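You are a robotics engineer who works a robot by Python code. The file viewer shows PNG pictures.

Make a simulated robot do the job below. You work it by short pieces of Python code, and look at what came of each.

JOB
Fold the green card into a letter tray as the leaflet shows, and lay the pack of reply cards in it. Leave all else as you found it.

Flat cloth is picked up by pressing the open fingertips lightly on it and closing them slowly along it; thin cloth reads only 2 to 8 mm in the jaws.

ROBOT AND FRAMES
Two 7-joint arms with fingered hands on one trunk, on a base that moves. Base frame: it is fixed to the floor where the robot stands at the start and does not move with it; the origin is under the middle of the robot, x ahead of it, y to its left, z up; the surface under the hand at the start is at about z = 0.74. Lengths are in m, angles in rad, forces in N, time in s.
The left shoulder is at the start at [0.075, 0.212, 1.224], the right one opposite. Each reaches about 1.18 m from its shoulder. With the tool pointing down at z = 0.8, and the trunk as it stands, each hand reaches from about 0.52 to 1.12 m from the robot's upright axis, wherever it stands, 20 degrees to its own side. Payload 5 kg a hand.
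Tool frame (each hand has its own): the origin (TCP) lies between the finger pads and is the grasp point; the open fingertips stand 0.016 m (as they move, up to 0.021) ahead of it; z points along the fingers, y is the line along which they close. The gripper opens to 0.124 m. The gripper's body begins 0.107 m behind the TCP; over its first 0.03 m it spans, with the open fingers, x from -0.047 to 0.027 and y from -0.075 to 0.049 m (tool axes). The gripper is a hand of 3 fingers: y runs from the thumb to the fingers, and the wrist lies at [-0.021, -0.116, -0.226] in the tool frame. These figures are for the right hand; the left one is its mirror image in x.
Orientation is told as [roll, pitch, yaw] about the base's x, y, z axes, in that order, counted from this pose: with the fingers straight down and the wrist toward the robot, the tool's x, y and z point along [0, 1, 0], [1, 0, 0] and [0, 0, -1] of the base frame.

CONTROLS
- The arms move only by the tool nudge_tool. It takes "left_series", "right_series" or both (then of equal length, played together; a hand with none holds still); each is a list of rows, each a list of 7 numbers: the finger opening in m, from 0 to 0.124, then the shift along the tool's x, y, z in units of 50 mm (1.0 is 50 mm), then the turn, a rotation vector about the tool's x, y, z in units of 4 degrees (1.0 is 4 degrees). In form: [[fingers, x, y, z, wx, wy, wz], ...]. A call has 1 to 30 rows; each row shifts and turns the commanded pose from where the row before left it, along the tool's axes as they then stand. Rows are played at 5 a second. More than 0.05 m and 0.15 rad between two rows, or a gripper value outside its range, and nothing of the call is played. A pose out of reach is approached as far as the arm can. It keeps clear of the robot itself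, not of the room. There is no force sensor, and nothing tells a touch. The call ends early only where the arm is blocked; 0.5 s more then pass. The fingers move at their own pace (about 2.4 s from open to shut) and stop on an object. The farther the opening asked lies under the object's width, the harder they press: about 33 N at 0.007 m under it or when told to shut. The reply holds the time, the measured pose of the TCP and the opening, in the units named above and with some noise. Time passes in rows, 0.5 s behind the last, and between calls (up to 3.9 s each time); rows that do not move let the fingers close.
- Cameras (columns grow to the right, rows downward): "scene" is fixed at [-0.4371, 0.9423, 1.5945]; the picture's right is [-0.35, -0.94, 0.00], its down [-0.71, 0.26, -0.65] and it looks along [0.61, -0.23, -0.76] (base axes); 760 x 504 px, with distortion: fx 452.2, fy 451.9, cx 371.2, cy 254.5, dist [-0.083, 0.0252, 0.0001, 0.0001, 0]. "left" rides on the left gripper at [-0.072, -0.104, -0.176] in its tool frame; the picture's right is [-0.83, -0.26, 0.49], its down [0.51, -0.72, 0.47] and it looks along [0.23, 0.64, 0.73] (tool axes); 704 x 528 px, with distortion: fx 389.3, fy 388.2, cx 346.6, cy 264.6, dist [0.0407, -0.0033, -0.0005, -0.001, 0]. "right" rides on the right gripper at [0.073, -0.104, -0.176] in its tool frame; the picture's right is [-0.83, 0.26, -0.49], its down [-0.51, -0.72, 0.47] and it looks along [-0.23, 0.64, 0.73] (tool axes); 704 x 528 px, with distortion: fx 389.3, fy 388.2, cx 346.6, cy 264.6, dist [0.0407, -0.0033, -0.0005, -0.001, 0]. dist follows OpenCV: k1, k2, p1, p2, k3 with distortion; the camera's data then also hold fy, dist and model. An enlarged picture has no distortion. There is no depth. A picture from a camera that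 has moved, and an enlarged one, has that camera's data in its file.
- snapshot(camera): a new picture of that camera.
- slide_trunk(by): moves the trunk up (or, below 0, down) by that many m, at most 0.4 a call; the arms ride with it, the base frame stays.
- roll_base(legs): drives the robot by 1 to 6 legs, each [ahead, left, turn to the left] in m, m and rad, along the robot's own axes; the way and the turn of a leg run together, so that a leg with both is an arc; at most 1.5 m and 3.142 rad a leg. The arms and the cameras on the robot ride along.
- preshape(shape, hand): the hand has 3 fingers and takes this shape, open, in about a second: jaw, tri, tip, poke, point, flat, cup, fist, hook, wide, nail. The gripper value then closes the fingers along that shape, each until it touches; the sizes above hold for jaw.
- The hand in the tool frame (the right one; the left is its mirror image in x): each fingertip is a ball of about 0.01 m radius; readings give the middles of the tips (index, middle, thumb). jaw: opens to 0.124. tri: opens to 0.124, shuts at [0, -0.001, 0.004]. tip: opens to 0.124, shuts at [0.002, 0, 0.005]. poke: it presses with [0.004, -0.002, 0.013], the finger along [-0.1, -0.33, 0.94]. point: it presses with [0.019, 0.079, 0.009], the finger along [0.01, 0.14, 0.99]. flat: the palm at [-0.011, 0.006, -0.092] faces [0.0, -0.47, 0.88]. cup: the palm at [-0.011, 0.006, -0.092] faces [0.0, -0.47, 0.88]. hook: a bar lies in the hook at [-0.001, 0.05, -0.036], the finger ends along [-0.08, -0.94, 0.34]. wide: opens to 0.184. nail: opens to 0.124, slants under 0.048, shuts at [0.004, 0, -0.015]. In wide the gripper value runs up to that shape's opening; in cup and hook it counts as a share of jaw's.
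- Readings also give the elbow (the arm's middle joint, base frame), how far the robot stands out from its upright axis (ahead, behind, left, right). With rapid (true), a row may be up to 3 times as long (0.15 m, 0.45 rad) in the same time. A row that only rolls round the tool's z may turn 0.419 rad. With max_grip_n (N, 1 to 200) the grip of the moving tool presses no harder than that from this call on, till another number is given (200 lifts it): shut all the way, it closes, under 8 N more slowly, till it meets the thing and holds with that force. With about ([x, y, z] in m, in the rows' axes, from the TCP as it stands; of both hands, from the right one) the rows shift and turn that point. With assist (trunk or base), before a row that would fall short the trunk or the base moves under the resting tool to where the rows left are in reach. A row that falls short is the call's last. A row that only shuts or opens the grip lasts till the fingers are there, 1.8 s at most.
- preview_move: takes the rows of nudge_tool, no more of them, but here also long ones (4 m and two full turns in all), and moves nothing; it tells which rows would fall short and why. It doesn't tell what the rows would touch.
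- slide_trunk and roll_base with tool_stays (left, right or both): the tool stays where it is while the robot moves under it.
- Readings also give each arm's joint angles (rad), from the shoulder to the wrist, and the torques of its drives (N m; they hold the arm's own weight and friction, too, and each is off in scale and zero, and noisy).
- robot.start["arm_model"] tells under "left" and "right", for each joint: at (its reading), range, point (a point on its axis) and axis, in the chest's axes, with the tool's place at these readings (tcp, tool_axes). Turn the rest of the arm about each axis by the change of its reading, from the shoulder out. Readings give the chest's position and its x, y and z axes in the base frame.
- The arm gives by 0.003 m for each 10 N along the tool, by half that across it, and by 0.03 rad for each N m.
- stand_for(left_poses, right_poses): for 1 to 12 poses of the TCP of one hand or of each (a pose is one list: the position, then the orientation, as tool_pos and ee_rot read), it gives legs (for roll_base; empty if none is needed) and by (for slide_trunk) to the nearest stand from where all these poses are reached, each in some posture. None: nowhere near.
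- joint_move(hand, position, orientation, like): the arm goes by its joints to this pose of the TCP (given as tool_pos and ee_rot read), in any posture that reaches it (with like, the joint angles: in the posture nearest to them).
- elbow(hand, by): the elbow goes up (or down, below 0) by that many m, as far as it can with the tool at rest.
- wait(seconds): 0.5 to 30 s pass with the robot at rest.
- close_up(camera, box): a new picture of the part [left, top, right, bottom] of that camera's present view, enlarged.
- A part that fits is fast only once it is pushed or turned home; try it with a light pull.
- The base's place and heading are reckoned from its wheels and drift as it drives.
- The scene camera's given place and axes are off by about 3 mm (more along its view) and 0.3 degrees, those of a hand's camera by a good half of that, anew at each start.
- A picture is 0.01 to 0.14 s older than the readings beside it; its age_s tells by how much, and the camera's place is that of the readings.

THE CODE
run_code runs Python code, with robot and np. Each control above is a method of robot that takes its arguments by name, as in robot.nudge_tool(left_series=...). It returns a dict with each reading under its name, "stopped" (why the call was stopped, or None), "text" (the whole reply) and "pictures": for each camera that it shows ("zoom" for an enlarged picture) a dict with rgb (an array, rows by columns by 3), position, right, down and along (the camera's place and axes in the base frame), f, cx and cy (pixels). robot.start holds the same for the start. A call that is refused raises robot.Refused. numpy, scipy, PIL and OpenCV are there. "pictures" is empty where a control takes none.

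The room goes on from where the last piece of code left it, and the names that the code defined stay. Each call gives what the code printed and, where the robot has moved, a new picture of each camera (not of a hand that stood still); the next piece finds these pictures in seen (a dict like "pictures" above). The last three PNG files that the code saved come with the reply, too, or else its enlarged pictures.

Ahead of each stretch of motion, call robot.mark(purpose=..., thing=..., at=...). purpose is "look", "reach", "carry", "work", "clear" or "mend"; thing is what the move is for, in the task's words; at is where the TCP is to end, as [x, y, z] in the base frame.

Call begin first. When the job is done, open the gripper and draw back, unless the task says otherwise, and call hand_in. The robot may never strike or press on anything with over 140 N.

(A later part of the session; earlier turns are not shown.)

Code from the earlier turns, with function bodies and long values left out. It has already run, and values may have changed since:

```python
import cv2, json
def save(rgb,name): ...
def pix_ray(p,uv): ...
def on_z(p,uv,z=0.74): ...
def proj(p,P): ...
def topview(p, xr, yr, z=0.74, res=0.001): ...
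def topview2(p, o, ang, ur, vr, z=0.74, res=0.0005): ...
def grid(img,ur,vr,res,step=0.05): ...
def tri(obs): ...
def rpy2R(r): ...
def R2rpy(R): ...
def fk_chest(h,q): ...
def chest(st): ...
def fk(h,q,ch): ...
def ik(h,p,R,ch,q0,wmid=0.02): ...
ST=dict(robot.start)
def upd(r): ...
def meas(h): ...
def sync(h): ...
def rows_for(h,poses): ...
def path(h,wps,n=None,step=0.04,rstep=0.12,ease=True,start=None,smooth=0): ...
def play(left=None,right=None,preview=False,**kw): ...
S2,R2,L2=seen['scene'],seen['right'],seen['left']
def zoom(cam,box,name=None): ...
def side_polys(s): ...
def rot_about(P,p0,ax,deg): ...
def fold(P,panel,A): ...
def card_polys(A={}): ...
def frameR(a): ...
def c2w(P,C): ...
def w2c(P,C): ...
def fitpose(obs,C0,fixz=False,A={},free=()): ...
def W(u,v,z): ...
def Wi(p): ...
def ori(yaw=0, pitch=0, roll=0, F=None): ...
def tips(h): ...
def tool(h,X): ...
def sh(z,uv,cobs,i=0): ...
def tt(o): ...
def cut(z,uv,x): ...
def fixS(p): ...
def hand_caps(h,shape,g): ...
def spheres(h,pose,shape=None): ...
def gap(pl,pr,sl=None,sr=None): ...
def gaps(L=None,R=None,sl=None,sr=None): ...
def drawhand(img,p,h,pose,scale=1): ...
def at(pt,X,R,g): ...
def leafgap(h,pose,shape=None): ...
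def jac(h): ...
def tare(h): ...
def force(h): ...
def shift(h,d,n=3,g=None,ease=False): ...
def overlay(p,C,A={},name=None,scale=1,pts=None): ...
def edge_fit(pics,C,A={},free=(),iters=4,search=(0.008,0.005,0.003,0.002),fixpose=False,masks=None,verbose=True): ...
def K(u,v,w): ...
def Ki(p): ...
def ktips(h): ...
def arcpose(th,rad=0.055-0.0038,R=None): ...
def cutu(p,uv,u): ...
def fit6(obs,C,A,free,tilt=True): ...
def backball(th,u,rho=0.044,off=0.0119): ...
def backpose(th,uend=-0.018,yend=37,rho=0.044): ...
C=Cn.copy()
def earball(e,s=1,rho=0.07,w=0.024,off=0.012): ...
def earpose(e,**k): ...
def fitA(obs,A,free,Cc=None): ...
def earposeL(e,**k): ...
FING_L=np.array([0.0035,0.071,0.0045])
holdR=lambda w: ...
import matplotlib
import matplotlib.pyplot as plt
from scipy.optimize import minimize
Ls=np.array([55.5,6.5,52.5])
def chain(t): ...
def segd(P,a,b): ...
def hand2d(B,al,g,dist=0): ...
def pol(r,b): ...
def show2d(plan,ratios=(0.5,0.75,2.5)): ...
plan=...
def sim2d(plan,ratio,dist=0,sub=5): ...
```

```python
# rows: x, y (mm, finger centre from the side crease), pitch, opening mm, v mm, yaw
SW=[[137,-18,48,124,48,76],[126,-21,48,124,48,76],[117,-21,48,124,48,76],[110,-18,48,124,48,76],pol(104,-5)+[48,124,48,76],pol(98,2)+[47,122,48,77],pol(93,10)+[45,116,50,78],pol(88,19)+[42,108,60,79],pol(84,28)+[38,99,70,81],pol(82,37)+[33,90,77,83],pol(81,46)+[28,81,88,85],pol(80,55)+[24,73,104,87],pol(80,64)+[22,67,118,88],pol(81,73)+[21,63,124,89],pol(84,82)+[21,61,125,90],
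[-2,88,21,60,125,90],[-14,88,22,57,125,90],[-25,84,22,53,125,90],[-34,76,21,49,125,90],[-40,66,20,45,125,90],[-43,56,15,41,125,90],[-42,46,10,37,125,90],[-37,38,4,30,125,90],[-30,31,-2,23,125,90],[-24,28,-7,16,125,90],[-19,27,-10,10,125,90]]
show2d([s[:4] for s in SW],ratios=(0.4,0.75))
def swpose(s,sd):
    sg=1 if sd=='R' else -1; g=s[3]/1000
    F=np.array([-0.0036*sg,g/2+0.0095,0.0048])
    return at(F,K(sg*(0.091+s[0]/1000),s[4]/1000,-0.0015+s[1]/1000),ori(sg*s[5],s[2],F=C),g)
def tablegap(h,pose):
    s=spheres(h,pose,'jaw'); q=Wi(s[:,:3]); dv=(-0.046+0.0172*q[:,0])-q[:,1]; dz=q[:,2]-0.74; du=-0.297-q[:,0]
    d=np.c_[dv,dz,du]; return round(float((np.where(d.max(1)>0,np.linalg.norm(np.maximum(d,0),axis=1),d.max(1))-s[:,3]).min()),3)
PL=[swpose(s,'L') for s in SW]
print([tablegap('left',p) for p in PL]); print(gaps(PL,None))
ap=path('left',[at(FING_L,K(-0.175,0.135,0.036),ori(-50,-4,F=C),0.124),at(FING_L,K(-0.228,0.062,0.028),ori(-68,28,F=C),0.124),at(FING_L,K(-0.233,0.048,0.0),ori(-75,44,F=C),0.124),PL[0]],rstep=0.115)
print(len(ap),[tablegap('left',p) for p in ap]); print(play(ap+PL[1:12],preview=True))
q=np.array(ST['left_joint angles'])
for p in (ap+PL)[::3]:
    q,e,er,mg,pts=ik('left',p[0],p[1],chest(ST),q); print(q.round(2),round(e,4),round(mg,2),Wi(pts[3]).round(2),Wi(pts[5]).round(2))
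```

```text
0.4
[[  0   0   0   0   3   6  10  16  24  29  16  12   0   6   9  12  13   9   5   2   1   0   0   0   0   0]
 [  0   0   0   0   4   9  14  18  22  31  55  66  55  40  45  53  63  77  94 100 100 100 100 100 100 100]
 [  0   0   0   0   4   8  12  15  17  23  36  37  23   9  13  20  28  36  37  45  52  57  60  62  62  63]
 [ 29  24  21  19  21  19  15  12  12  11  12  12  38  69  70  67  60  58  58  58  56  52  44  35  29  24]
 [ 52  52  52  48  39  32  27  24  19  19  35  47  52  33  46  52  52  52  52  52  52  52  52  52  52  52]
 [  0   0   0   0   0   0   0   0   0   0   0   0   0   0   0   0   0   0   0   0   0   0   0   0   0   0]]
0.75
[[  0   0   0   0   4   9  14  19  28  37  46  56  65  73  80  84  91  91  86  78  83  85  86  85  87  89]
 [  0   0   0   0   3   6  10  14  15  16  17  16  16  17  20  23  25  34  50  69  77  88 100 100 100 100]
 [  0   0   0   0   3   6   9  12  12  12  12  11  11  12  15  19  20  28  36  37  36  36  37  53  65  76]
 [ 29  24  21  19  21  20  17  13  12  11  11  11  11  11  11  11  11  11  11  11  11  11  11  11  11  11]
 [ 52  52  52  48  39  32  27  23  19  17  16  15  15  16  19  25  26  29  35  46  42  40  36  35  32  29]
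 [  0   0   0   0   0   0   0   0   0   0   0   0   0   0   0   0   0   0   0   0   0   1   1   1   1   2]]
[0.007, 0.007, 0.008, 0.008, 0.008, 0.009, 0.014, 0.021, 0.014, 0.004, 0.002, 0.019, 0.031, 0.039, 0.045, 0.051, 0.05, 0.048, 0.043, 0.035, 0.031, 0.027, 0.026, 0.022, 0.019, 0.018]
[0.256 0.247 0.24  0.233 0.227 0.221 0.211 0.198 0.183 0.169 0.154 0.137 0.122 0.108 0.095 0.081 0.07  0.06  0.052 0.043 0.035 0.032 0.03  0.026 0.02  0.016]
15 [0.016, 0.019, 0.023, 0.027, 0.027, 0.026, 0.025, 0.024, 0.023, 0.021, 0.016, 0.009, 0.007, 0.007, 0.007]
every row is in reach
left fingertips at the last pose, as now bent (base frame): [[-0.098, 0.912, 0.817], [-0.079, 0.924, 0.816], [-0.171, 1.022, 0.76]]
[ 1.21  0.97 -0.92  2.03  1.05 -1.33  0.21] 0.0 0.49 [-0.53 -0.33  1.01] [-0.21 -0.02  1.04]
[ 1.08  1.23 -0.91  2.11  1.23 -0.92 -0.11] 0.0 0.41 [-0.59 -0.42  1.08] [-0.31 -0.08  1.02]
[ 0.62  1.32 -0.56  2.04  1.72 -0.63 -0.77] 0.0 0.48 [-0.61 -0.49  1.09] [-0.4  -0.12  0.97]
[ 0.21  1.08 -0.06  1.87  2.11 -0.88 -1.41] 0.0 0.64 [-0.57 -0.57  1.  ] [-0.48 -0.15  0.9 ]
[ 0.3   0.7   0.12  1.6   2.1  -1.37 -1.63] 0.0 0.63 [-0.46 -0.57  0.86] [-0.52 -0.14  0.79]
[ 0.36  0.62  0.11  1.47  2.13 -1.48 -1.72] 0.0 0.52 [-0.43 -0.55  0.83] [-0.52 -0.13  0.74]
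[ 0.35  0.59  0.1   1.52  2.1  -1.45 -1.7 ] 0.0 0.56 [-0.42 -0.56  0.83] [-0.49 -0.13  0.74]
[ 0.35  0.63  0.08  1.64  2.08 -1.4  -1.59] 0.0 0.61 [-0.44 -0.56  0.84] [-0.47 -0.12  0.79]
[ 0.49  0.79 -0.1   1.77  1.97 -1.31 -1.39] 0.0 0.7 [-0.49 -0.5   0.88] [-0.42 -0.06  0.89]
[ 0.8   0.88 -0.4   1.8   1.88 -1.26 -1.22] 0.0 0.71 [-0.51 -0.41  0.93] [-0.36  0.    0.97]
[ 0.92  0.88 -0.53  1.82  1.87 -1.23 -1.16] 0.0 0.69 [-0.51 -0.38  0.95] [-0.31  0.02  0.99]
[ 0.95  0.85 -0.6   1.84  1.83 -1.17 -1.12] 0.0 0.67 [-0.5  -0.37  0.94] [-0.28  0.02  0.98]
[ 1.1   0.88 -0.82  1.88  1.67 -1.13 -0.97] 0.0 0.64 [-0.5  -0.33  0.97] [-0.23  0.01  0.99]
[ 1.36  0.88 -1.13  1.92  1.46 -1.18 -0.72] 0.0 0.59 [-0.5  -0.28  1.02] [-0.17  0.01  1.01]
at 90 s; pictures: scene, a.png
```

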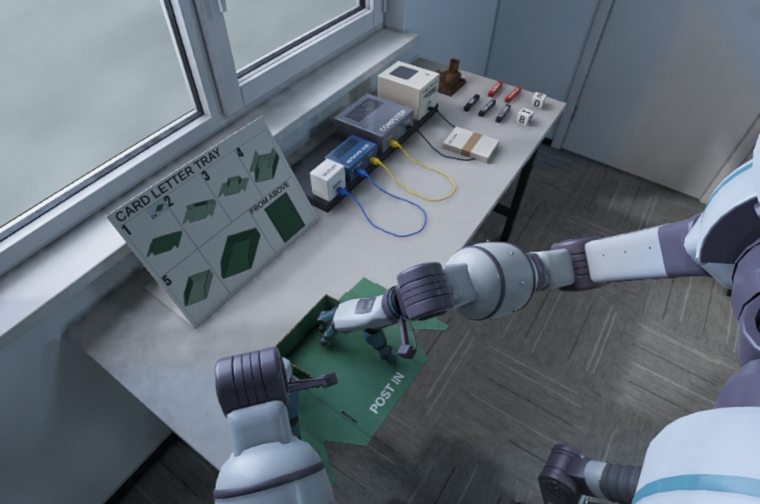

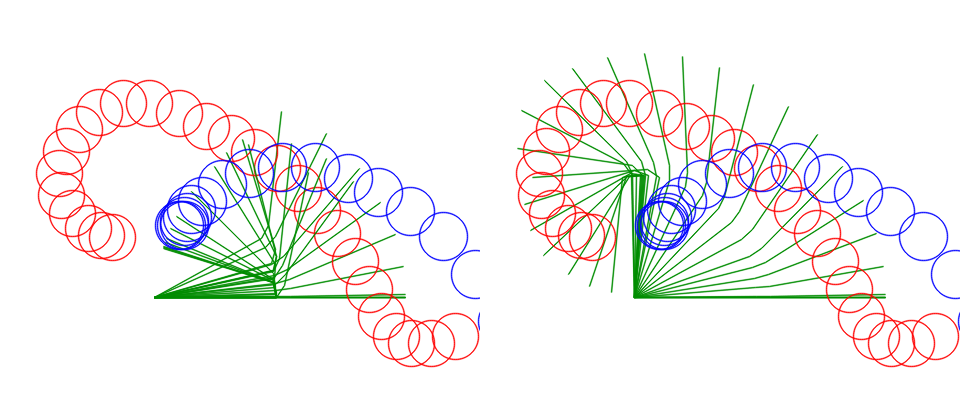

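```python
SW[7][4]=57; SW[8][2:5]=[37,98,64]; SW[9][2:5]=[30,88,67]; SW[10][2:5]=[23,79,76]; SW[11][2:5]=[21,71,98]; SW[12][2:5]=[21,66,116]
PL=[swpose(s,'L') for s in SW]
print([tablegap('left',(p[0],p[1],min(0.124,p[2]+0.015))) for p in PL])
robot.mark(purpose='reach',thing='left side wall of the green card',at=list(map(float,PL[0][0])))
r=play(ap,shift('right',[0,0,-0.0027],n=4)); print(ST['left_fingertips'],ktips('left'),ktips('right'),force('right')); tare('left')
zb=fixS(zoom('scene',[255,340,415,504],'b.png'))
```

```text
[0.007, 0.007, 0.008, 0.008, 0.008, 0.009, 0.016, 0.026, 0.021, 0.015, 0.012, 0.021, 0.03, 0.036, 0.043, 0.048, 0.048, 0.045, 0.04, 0.032, 0.03, 0.026, 0.025, 0.022, 0.018, 0.016]
left pos [-0.2388  1.0125  0.6724] err mm [ 1.2 -0.2 -1.2] rot err [ 0.08 -0.09  0.21] g 0.1224 elbow [-0.7123, 0.8861, 0.8411]
right pos [0.0153 0.8049 0.7562] err mm [-0.2  0.6  4.7] rot err [ 1.13 -1.26 -0.13] g 0.1199 elbow [-0.0129, 0.2833, 0.8347]
[[-0.0076, 0.071, 0.0046], [0.0153, 0.0719, 0.0051], [0.0, -0.0716, 0.0023]] [[-0.225   0.038  -0.0209]
 [-0.2296  0.0604 -0.0205]
 [-0.321   0.0217 -0.1254]] [[0.0097 0.1943 0.0097]
 [0.032  0.2019 0.0094]
 [0.0572 0.0589 0.009 ]] [ -5.2  -4.4 -12.9]
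at 94 s; pictures: scene, left, b.png
```

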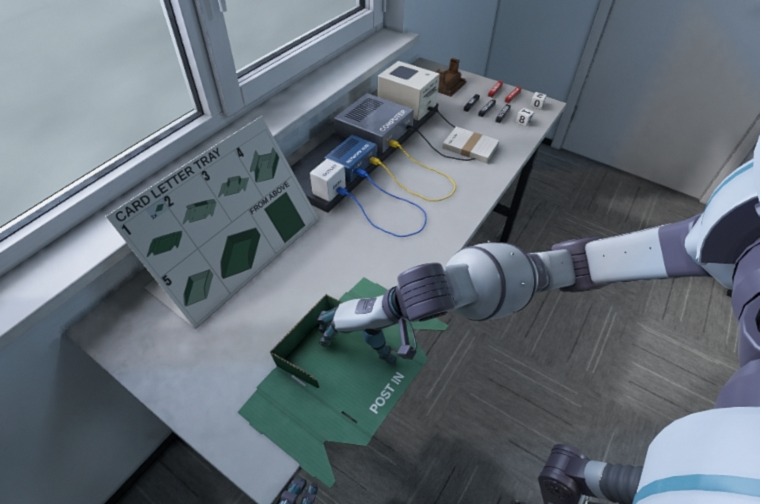

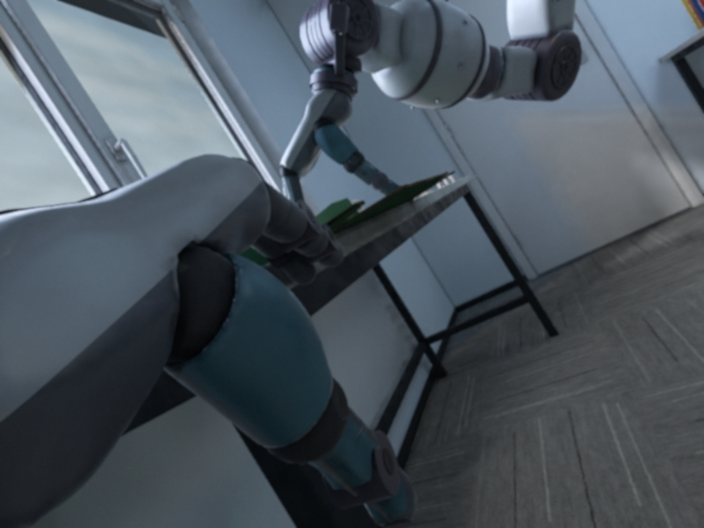

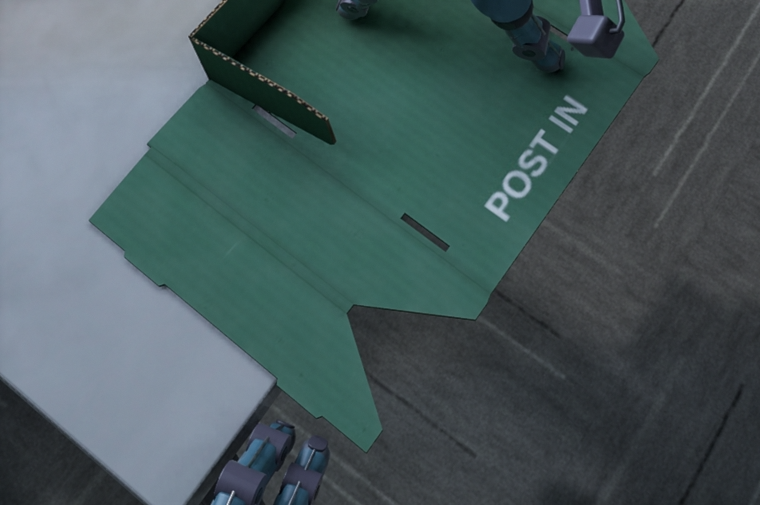

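```python
robot.mark(purpose='work',thing='left side wall of the green card',at=list(map(float,PL[10][0])))
r=play(PL[1:11]); print(ST['left_fingertips'],ktips('left'),ktips('right'),force('right'))
Rz=robot.snapshot(camera='right')['pictures']['right']
zb=fixS(zoom('scene',[235,310,415,490],'b.png'))
overlay(Rz,C,{'back':83,'earR':88,'earL':94,'wallL':46,'flapL':29},name='a.png',scale=1.4)
```

```text
left pos [-0.1626  0.9631  0.7834] err mm [ 0.9 -0.6 -1.6] rot err [-0.01  0.06  0.23] g 0.0809 elbow [-0.6861, 0.9842, 0.9046]
[[-0.0077, 0.0495, 0.0053], [0.0144, 0.0481, 0.0051], [0.0003, -0.051, 0.0042]] [[-0.1446  0.0655  0.0548]
 [-0.148   0.0873  0.0545]
 [-0.2379  0.0649  0.0166]] [[0.0107 0.1957 0.0107]
 [0.0331 0.2033 0.0103]
 [0.0583 0.0603 0.0098]] [ -5.8  -6.  -12.1]
at 96 s; pictures: scene, left, b.png, a.png
```

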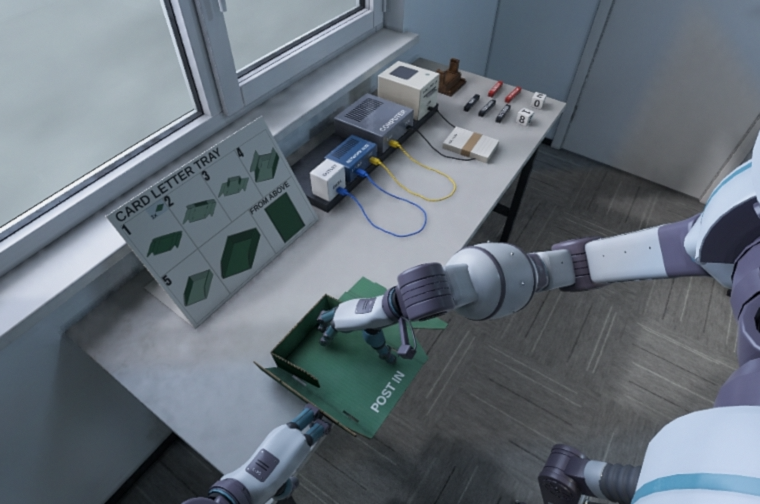

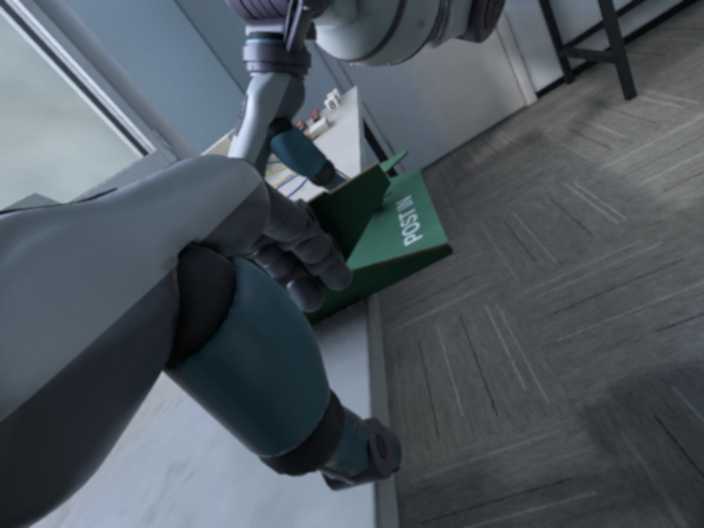

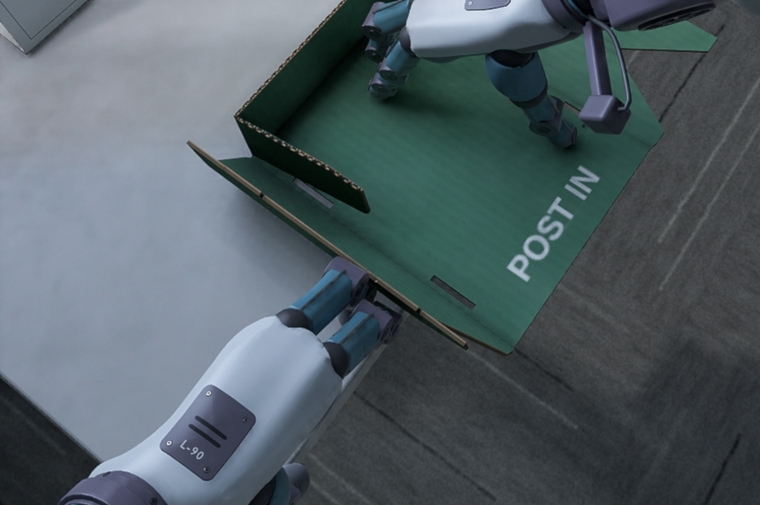

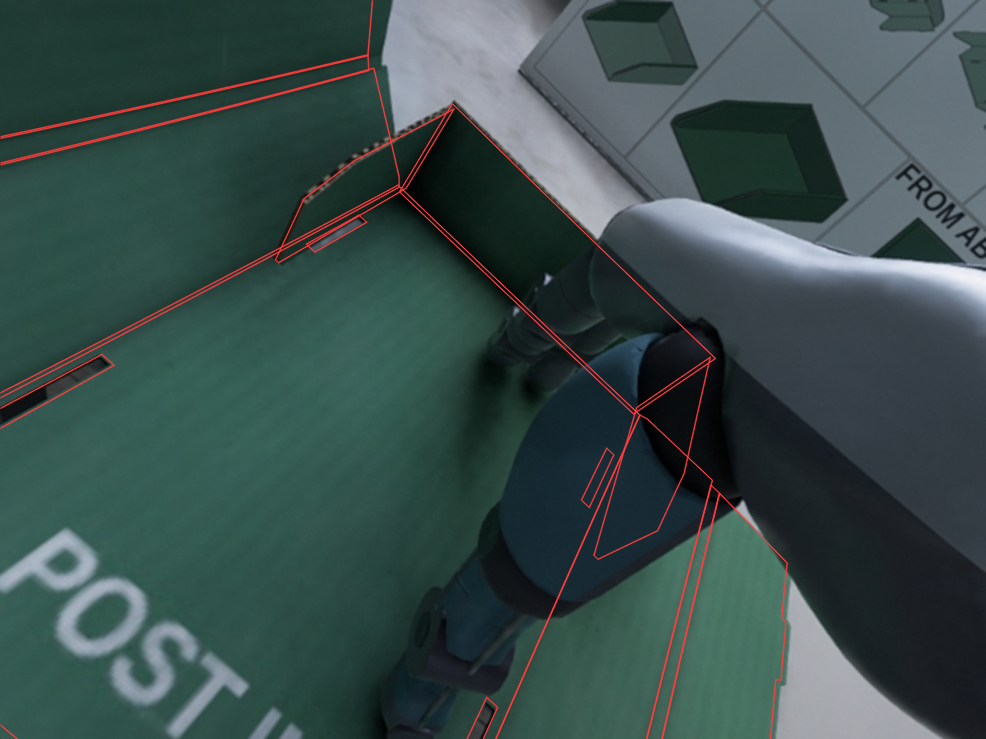

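```python
robot.mark(purpose='work',thing='left side wall of the green card',at=list(map(float,PL[17][0])))
r=play(PL[11:18]); print(ST['left_fingertips'],ktips('left'),ktips('right'),force('right'))
Rz=robot.snapshot(camera='right')['pictures']['right']
zb=fixS(zoom('scene',[235,290,415,470],'b.png'))
overlay(Rz,C,{'back':83,'earR':88,'earL':94,'wallL':90,'flapL':62},name='a.png',scale=1.4)
```

```text
left pos [-0.0683  0.9195  0.8191] err mm [-0.4  3.2  2.6] rot err [-0.14 -0.1   0.1 ] g 0.0519 elbow [-0.5773, 0.9945, 0.8813]
[[-0.0086, 0.0332, 0.0054], [0.0155, 0.0363, 0.005], [0.0004, -0.038, 0.0043]] [[-0.0713  0.1143  0.0836]
 [-0.0686  0.1384  0.0852]
 [-0.1376  0.1232  0.0578]] [[0.0101 0.1956 0.0107]
 [0.0338 0.2022 0.0109]
 [0.0578 0.0602 0.0099]] [ -5.1  -6.7 -11.7]
at 98 s; pictures: scene, left, b.png, a.png
```

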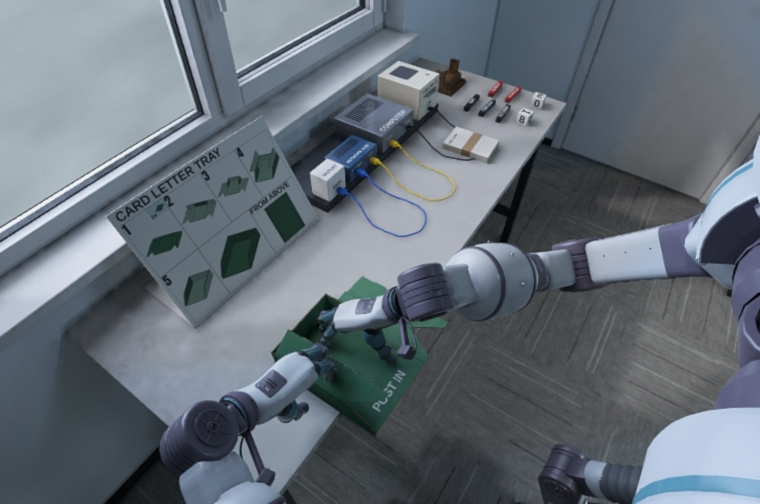

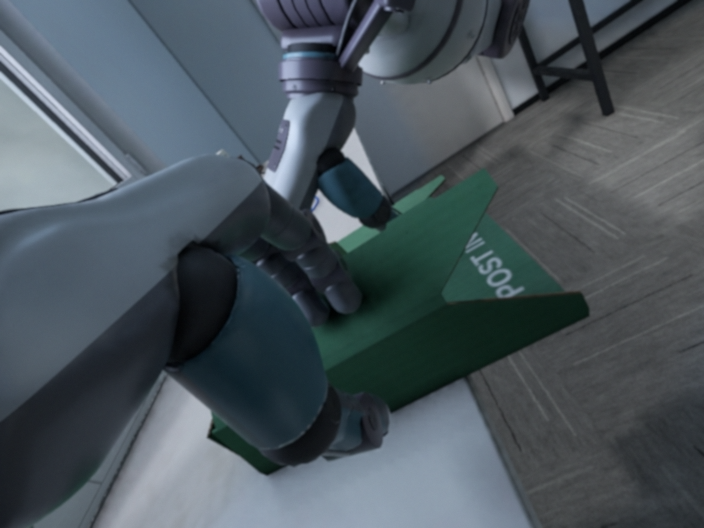

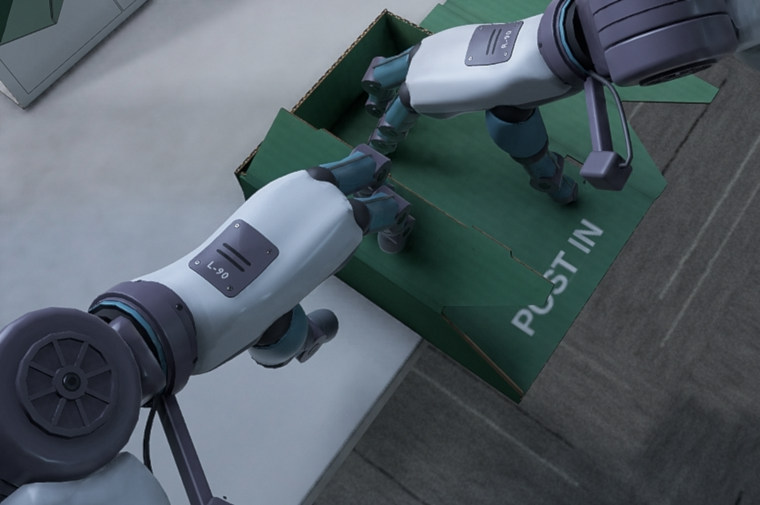

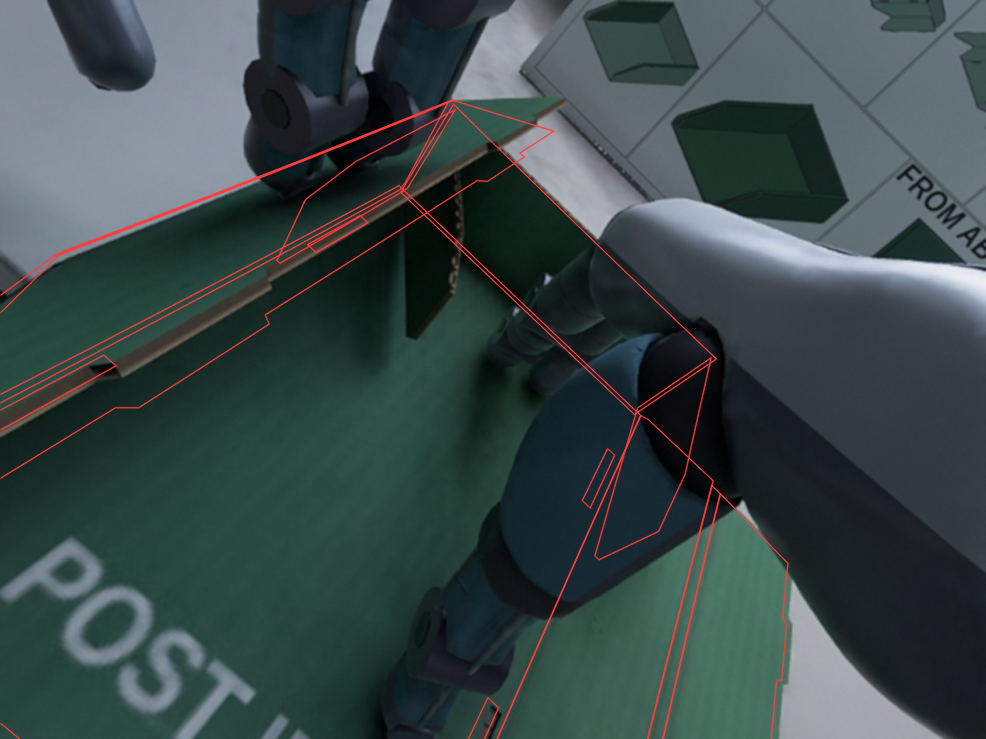

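```python
zr=zoom('right',[230,50,460,270],'a.png'); zs=fixS(zoom('scene',[262,320,332,385],'b.png')); zl=zoom('left',[190,380,310,480],'c.png')
print(Ki(on_z(Rz,[(414/1.4,337/1.4)],0.743+0.012)),Ki(on_z(Rz,[(452/1.4,295/1.4)],0.743+0.043)))
```

```text
[[-0.0236  0.1603  0.012 ]] [[-0.0222  0.1621  0.043 ]]
at 99 s; pictures: a.png, b.png, c.png
```

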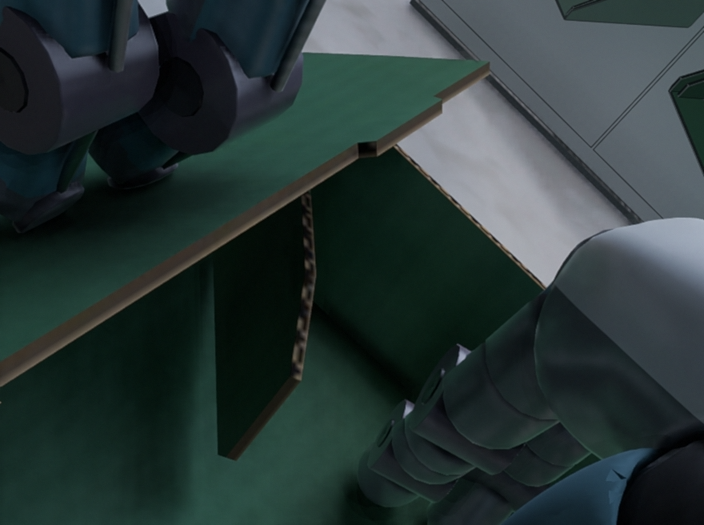

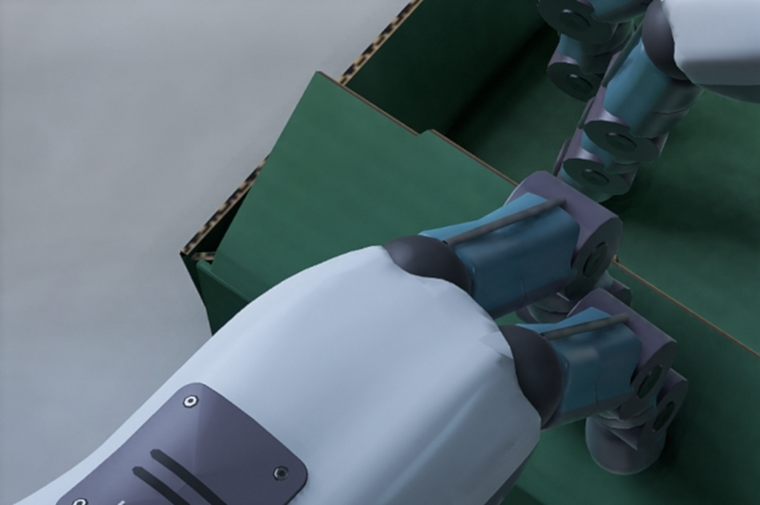

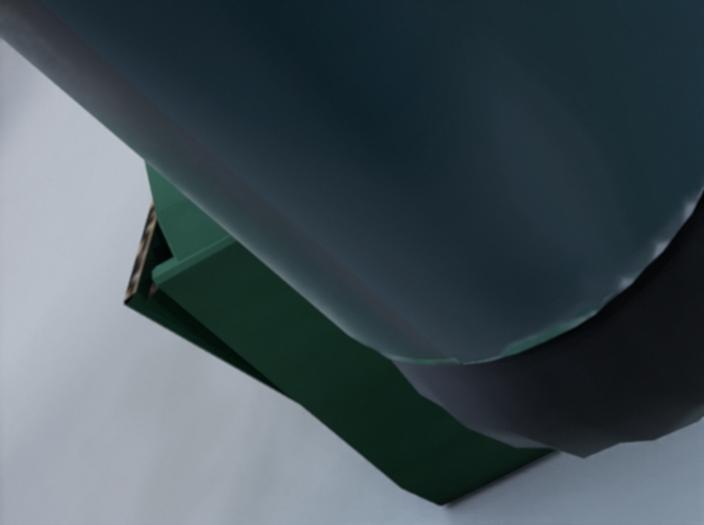

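```python
La=seen['left']
for nm,o in (('flap rear corner',[(zr,(489,68)),(zs,(319,72))]),('wall rear top',[(zs,(197,262)),(zl,(153,272))]),('back corner',[(zs,(181,254)),(zl,(126,300))]),('wall front top',[(zb,(443,308)),(La,(443,302))]),('flap tip',[(zb,(549,307)),(La,(485,170))]),('wall front low',[(zb,(524,391)),(La,(581,293))]),('base corner',[(zb,(518,403)),(La,(589,314))])):
    X,e=tri(o); print(nm,Ki(X),e)
print('base right corner',Ki(on_z(zb,[(666,181),(719,88)],0.743)))
for nm,uv,v in (('wall front top',(443,308),0.065),('flap tip',(549,307),0.005),('base corner',(518,403),0.0)):
    d=pix_ray(zb,uv)[0]@frameR(C[3]); o=Ki(zb['position']); print(nm,o+d*(v-o[1])/d[1])
```

```text
flap rear corner [-0.0412  0.2357  0.0928] [0.0, 0.0]
wall rear top [-0.0867  0.2435  0.054 ] [0.0004, 0.0004]
back corner [-0.087   0.2494  0.0523] [0.0002, 0.0002]
wall front top [-0.0807  0.0663  0.0517] [0.0004, 0.0004]
flap tip [-0.0533  0.0039  0.0957] [0.0051, 0.0051]
wall front low [-0.0835 -0.0022  0.0126] [0.0002, 0.0002]
base corner [-0.0883 -0.0005 -0.0006] [0.0003, 0.0003]
base right corner [[0.1129 0.001  0.    ]
 [0.2096 0.0079 0.    ]]
wall front top [-0.0819  0.065   0.055 ]
flap tip [-0.0451  0.005   0.0671]
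base corner [-0.0874  0.     -0.0045]
at 99 s; pictures: none, as the robot has not moved
```

```python
Cn,An=fit6([(zb,(666,181),(0.109,-0.002,0),'outerR'),(zb,(719,88),(0.2055,0.005,0),'innerR'),(zb,(518,403),(-0.0925,0,-0.003),'base'),(zb,(386,10),(0.088,0.298,-0.0015),'back'),(zs,(181,254),(-0.088,0.298,-0.003),'back')],C,{'back':83},('back',),tilt=False)
def sim2f(plan,ratio,mu=0.45,dist=0,sub=6,stop=97,t0=None):
    k=np.array([1,ratio,ratio]); rest=np.zeros(3); t=np.zeros(3); Y=np.radians(41); out=[]; anc=None; N=0
    if t0 is not None: t=np.radians(t0[0]); rest=np.radians(t0[1])
    plan=np.array(plan,float); hi=np.radians([stop,100,100]); d=np.radians([2.5,4,4]); KP=0.02
    for i in range(len(plan)):
      for f in (np.arange(sub)+1)/sub:
        s=plan[max(i-1,0)]*(1-f)+plan[i]*f; H=hand2d(s[:2],s[2],s[3],dist); Hc=np.array([h[0] for h in H]); Hr=np.array([h[1] for h in H])+1.5
        def pen(x):
            P=chain(x); o=[]
            for j in range(3):
                dd=P[j+1]-P[j]; tt=np.clip((Hc-P[j])@dd/(dd@dd),0,1); o.append(np.maximum(0,Hr-np.linalg.norm(Hc-P[j]-tt[:,None]*dd,axis=1)))
            return np.array(o)
        def slip(x):
            P=chain(x); return (Hc[0]-P[2])@(P[3]-P[2])/52.5-11.9*(x.sum()-np.radians(s[2]))*(-1)
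        if anc is None: anc=slip(t)
        def E(x):
            e=np.abs(x-rest); hub=np.where(e<Y,0.5*e*e,Y*(e-0.5*Y)); z=abs(slip(x)-anc); z0=mu*N/KP
            return (k*hub).sum()+0.5*KP*(pen(x)**2).sum()+(0.5*KP*z*z if z<z0 else KP*z0*(z-0.5*z0))
        for it in range(3):
            t=minimize(E,t,bounds=list(zip(np.maximum(0,t-d),np.minimum(hi,t+d))),method='L-BFGS-B').x
            N=0.5*N+0.5*KP*pen(t)[:,:8].sum()
        z0=mu*N/KP; anc=np.clip(anc,slip(t)-z0,slip(t)+z0)
        rest=np.clip(rest,t-Y,t+Y)
      P=chain(t); dist_,tt=segd(Hc[0],P[2],P[3]); out.append(np.r_[np.degrees(t),np.degrees(t.sum()),tt*52.5,N*0.22/Y*1000])
    return np.array(out)
pre=[s[:4] for s in SW[:17]]+[[-19,86,22,53]]
for mu in (0.45,): print(sim2f(pre,0.75,mu)[9:].round(0).astype(int).T)
T0=([96,26,21],[55,0,0])
cand=[[-19,86,22,53],[-8,89,22,56],[-4,95,22,60],[-12,97,22,62],[-20,92,22,62],[-27,84,22,60],[-31,76,20,56],[-34,67,17,52],[-35,57,13,46],[-34,47,8,39],[-31,39,3,32],[-26,33,-2,24],[-22,29,-7,16],[-18,27,-10,10]]
for ratio,mu in ((0.75,0.45),(0.9,0.45),(0.62,0.45),(0.75,0.2)):
    print(ratio,mu); print(sim2f(cand,ratio,mu,t0=T0).round(0).astype(int).T)
```

```text
pose [ 0.0051 -0.1296  0.743 ] yaw 0.16 tilt [0. 0.] {'back': 84.6} 
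res [0.7 0.9 0.7 0.6 0. ]
[[ 37  46  57  66  74  81  88  95  97]
 [ 17  17  14  14  15  16  18  19  22]
 [ 13  13  10  10  10  12  14  15  17]
 [ 67  76  81  90  99 110 121 129 135]
 [ 17  16  15  15  16  19  24  25  24]
 [  2   2   3   3   3   3   2   2   3]]
0.75 0.45
[[ 96  89  88  90  92  93  94  96  92  76  76  79  85  87]
 [ 22  22  17  19  24  32  40  57  80  96 100 100 100 100]
 [ 18  18  14  16  20  27  34  32  31  35  42  54  66  76]
 [136 128 118 124 136 153 168 185 203 206 218 233 251 264]
 [ 24  26  31  35  32  29  25  21  24  40  40  35  31  29]
 [  3   3   2   2   3   4   5   6   6   4   4   5   5   6]]
0.9 0.45
[[ 97  90  89  92  94  94  96  97  97  80  76  79  84  87]
 [ 22  19  14  16  22  30  39  57  79  95 100 100 100 100]
 [ 18  16  12  14  18  26  33  31  30  34  42  54  66  76]
 [136 126 116 122 134 151 167 185 205 209 218 233 250 263]
 [ 24  26  31  34  32  28  24  21  19  37  39  35  31  29]
 [  3   3   2   2   3   4   6   7   8   5   5   6   6   7]]
0.62 0.45
[[ 95  88  86  87  90  91  92  95  79  72  76  79  85  88]
 [ 24  23  19  22  27  34  43  59  83  96 100 100 100 100]
 [ 19  19  16  18  22  29  34  32  35  35  42  54  66  77]
 [138 130 121 127 139 154 169 186 196 204 218 233 251 264]
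 [ 25  26  32  36  33  30  27  23  38  44  40  35  31  29]
 [  3   2   2   2   2   3   4   5   3   3   3   4   4   5]]
0.75 0.2
[[ 96  89  87  89  91  93  94  96  75  72  75  79  84  87]
 [ 22  21  18  20  25  32  40  57  83  95 100 100 100 100]
 [ 18  17  15  17  21  27  34  32  36  36  42  54  66  76]
 [136 127 119 126 137 153 168 185 194 204 217 233 250 264]
 [ 24  26  32  35  33  29  25  21  42  44  40  36  31  29]
 [  3   3   2   2   3   4   5   6   3   3   4   5   5   6]]
at 99 s; pictures: none, as the robot has not moved
```

```python
C=Cn.copy()
c1_=[[-19,86,22,53],[-22,92,22,53],[-31,88,22,50],[-38,82,22,46],[-36,81,22,43],[-31,80,22,41],[-33,73,22,39],[-35,65,20,38],[-36,56,15,37],[-35,47,9,35],[-32,39,3,31],[-27,33,-2,24],[-22,29,-7,16],[-18,27,-10,10]]
c2_=[[-19,86,22,53],[-24,90,22,53],[-34,85,22,50],[-41,77,22,46],[-37,77,22,43],[-32,77,22,40],[-33,72,22,39],[-35,65,20,38],[-36,56,15,37],[-35,47,9,35],[-32,39,3,31],[-27,33,-2,24],[-22,29,-7,16],[-18,27,-10,10]]
for c_ in (c1_,c2_):
  for ratio,mu in ((0.75,0.45),(0.9,0.45),(0.62,0.45),(0.75,0.2)):
    print(ratio,mu); print(sim2f(c_,ratio,mu,t0=T0).round(0).astype(int).T[[0,3,4]])
```

```text
0.75 0.45
[[ 96  96  97  97  95  90  90  91  88  79  79  80  85  87]
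 [136 134 146 160 162 164 176 189 202 208 219 234 251 264]
 [ 24  32  32  33  32  32  29  26  29  39  38  35  31  29]]
0.9 0.45
[[ 97  97  97  97  95  90  90  92  95  80  79  80  84  87]
 [136 132 146 160 161 164 175 189 206 209 219 233 250 263]
 [ 24  31  32  33  32  32  29  26  22  37  38  35  31  29]]
0.62 0.45
[[ 95  92  96  97  95  89  89  91  80  79  78  80  85  88]
 [138 138 147 160 162 164 176 189 198 208 220 234 251 264]
 [ 25  33  33  33  32  32  29  26  38  39  38  35  31  29]]
0.75 0.2
[[ 96  94  97  97  95  89  89  88  80  79  78  80  84  87]
 [136 136 146 160 162 164 176 188 197 208 219 233 250 264]
 [ 24  32  32  33  32  32  30  30  38  39  38  35  31  29]]
0.75 0.45
[[ 96  97  97  97  93  88  88  90  88  79  79  80  85  87]
 [136 137 153 169 169 169 177 189 202 208 219 234 251 264]
 [ 24  30  32  32  32  32  30  28  30  39  38  35  31  29]]
0.9 0.45
[[ 97  97  97  97  94  88  88  90  94  80  79  80  84  87]
 [136 136 153 168 169 169 177 189 205 209 219 233 250 263]
 [ 24  30  32  32  32  32  30  28  23  37  38  35  31  29]]
0.62 0.45
[[ 95  94  97  97  93  88  88  90  80  79  78  80  85  88]
 [138 140 153 169 169 170 177 189 198 208 220 234 251 264]
 [ 25  31  32  32  32  32  30  28  38  39  38  35  31  29]]
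0.75 0.2
[[ 96  96  97  97  93  88  88  87  80  79  78  80  84  87]
 [136 138 153 169 169 169 177 188 197 208 219 233 250 264]
 [ 24  31  32  32  32  32  30  30  38  39  38  35  31  29]]
at 99 s; pictures: none, as the robot has not moved
```

```python
c3=[[-19,86,22,53],[-14,92,22,53],[-18,97,22,53],[-27,93,22,51],[-35,85,22,48],[-38,80,22,45],[-33,79,22,43],[-28,78,22,41]]
rest_=[[-30,72,22,39],[-33,65,20,38],[-35,56,15,37],[-35,47,9,35],[-32,39,3,31],[-27,33,-2,24],[-22,29,-7,16],[-18,27,-10,10]]
for ratio,mu in ((0.75,0.45),(0.62,0.45),(0.9,0.45)): print(sim2f(c3+rest_,ratio,mu,t0=T0).round(0).astype(int).T[[0,3,4]])
pl=[swpose([s[0]-1.5,s[1]-1,s[2],s[3],125,90],'L') for s in c3[1:]]
print(gaps(pl,None))
robot.mark(purpose='work',thing='left inner flap of the green card',at=list(map(float,pl[-1][0])))
r=play(pl); print(ST['left_fingertips'],ktips('left'),ktips('right'),force('right'))
zr=zoom('right',[130,30,460,290],'a.png'); zs=fixS(zoom('scene',[262,320,332,385],'b.png')); zb=fixS(zoom('scene',[235,290,415,470],'c.png'))
```

```text
[[ 96  93  92  96  97  97  92  87  87  90  87  79  79  80  85  87]
 [136 127 129 138 154 163 165 167 177 189 202 208 219 234 251 264]
 [ 24  30  36  35  33  32  31  30  28  26  29  39  38  35  31  29]]
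[[ 95  90  89  92  95  96  91  86  86  89  79  79  78  80  85  88]
 [138 131 132 141 155 163 166 167 177 189 197 208 220 234 251 264]
 [ 25  30  37  37  34  32  31  31  29  26  38  39  38  35  31  29]]
[[ 97  95  94  97  97  97  92  87  87  90  95  80  79  80  84  87]
 [136 124 126 136 153 162 165 167 177 189 206 209 219 233 250 263]
 [ 24  29  36  35  33  32  31  30  28  26  21  37  38  35  31  29]]
[0.065 0.06  0.053 0.047 0.044 0.049 0.053]
left pos [-0.0615  0.9052  0.8132] err mm [-0.2 -0.4  1.5] rot err [-0.1  -0.07  0.15] g 0.0424 elbow [-0.576, 0.9892, 0.8764]
[[-0.0092, 0.0366, 0.0062], [0.0161, 0.0302, 0.0052], [0.0003, -0.032, 0.0035]] [[-0.0546  0.1119  0.0782]
 [-0.061   0.1372  0.0768]
 [-0.1192  0.1212  0.0549]] [[0.0094 0.1945 0.0112]
 [0.0333 0.2022 0.0101]
 [0.0546 0.0583 0.0101]] [ -5.2  -5.9 -12.4]
at 101 s; pictures: scene, right, left, a.png, b.png, c.png
```

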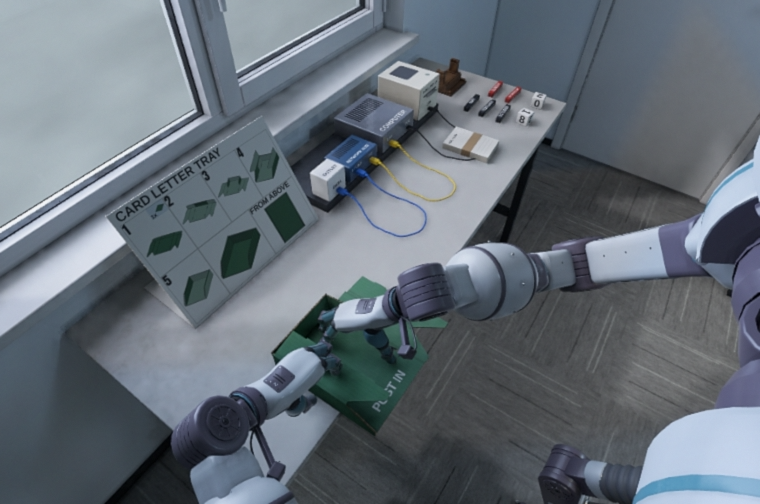

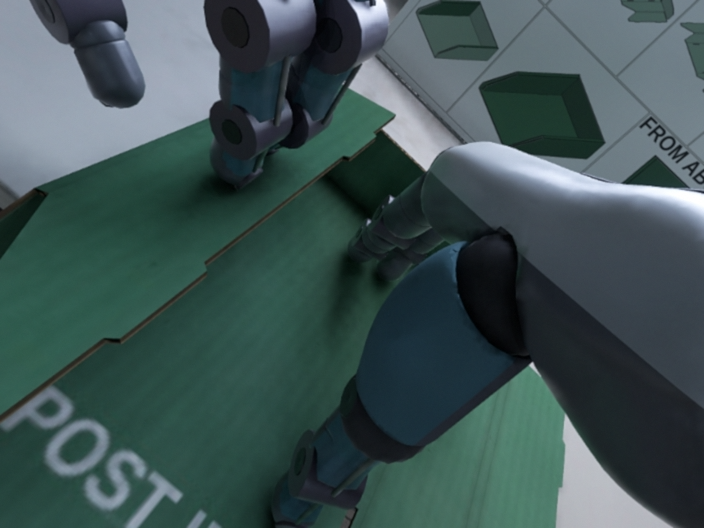

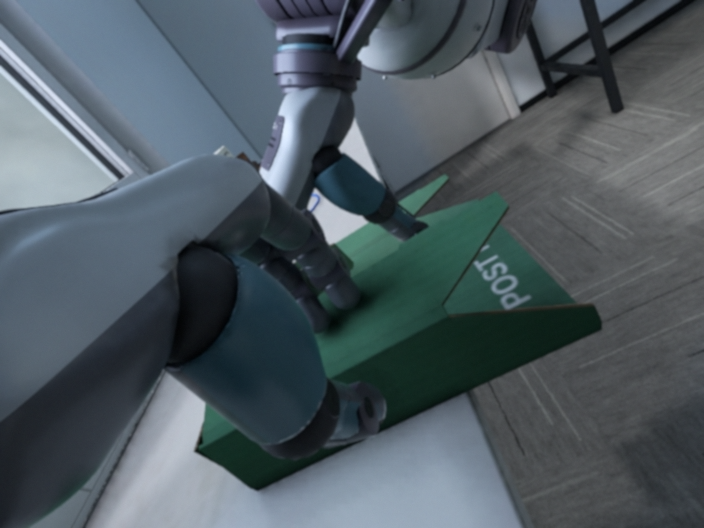

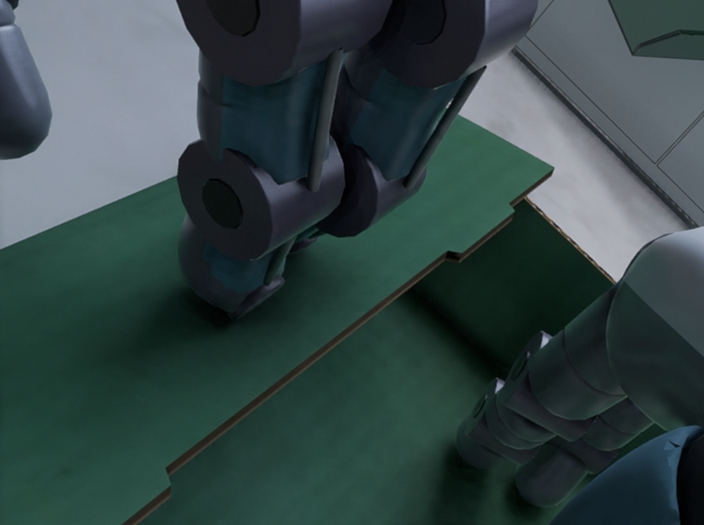

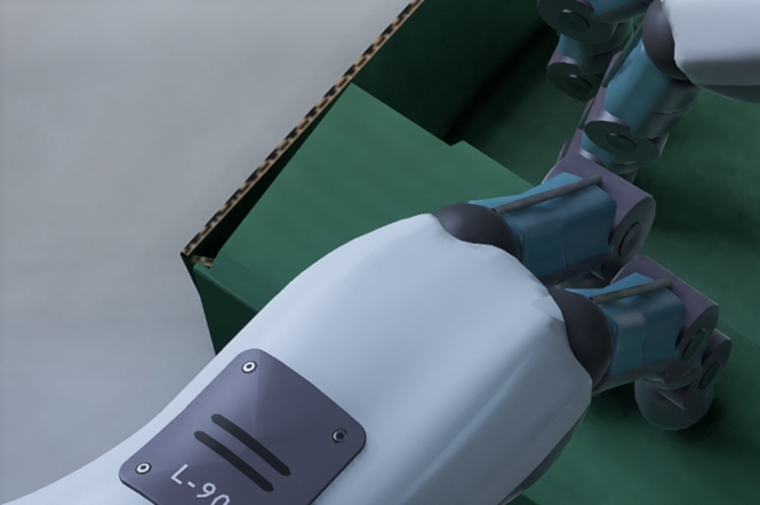

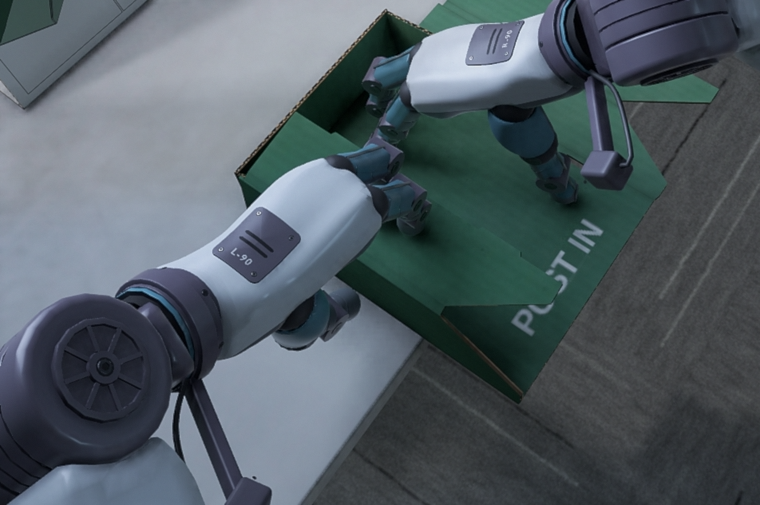

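```python
zs2=fixS(zoom('scene',[265,345,290,368],'b.png')); zl=zoom('left',[175,400,275,495],'c.png')
La=seen['left']; Ra=seen['right']
for nm,o in (('flap rear corner',[(zr,(553,171)),(zs,(352,82))]),('wall front top',[(zb,(440,307)),(La,(448,316))]),('flap tip',[(zb,(558,293)),(La,(500,193))]),('base corner',[(zb,(518,403)),(La,(602,328))])):
    X,e=tri(o); print(nm,Ki(X),e)
for e in (90,100,110,120,128):
    A={'back':84.5,'earL':e}
    print(e,proj(zr,c2w(fold([(-0.1975,0.25,0),(-0.1975,0.281,0)],'earL',A),C)).round(0).tolist(),proj(zs2,c2w(fold([(-0.088,0.296,-0.0015),(-0.098,0.2953,-0.0015)],'earL',A),C)).round(0).tolist())
```

```text
flap rear corner [-0.0323  0.2362  0.0734] [0.0003, 0.0003]
wall front top [-0.0835  0.0682  0.0465] [0.0016, 0.0016]
flap tip [-0.0391  0.0051  0.0712] [0.0009, 0.0009]
base corner [-0.0916  0.0003 -0.0045] [0.0001, 0.0001]
90 [[130.0, 307.0], [166.0, 219.0]] [[295.0, 211.0], [350.0, 248.0]]
100 [[190.0, 353.0], [232.0, 272.0]] [[295.0, 211.0], [358.0, 237.0]]
110 [[253.0, 392.0], [301.0, 317.0]] [[295.0, 211.0], [364.0, 227.0]]
120 [[317.0, 421.0], [369.0, 351.0]] [[295.0, 211.0], [368.0, 215.0]]
128 [[365.0, 437.0], [420.0, 371.0]] [[295.0, 211.0], [370.0, 206.0]]
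at 101 s; pictures: b.png, c.png
```

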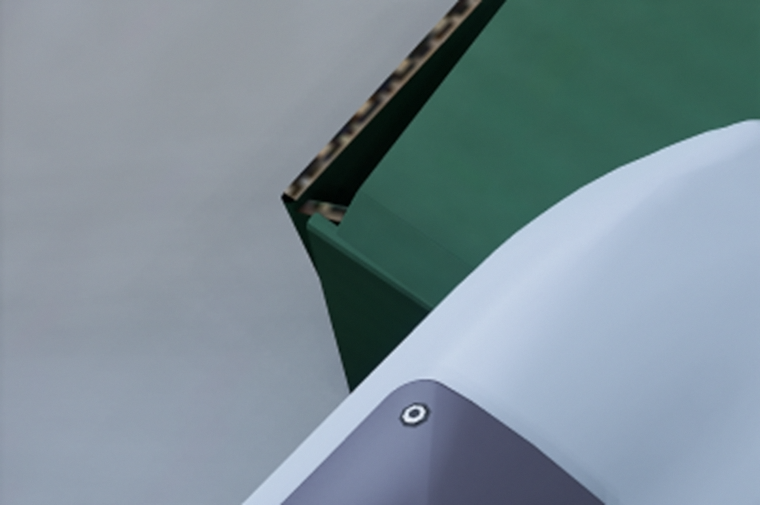

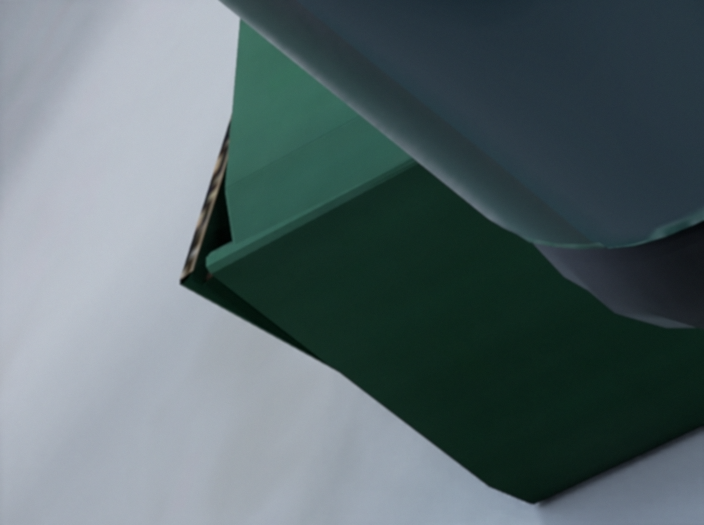

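```python
pl=[swpose([x,y,22,41,125,90],'L') for x,y in ((-26.5,77),(-23,77),(-20.5,76.5))]
r=play(pl); print(ST['left_fingertips'],ktips('left'))
zs2=fixS(zoom('scene',[262,342,292,370],'b.png')); zl=zoom('left',[175,400,275,495],'c.png'); zb=fixS(zoom('scene',[235,290,415,470],'a.png'))
```

```text
left pos [-0.0663  0.9136  0.8121] err mm [0.1 0.6 0.9] rot err [-0.2  -0.01  0.22] g 0.0429 elbow [-0.5798, 0.9924, 0.8813]
[[-0.0086, 0.0315, 0.0049], [0.0158, 0.0297, 0.0039], [0.0003, -0.032, 0.0035]] [[-0.0695  0.1134  0.0765]
 [-0.0716  0.1378  0.0767]
 [-0.1288  0.122   0.0538]]
at 102 s; pictures: scene, left, b.png, c.png, a.png
```

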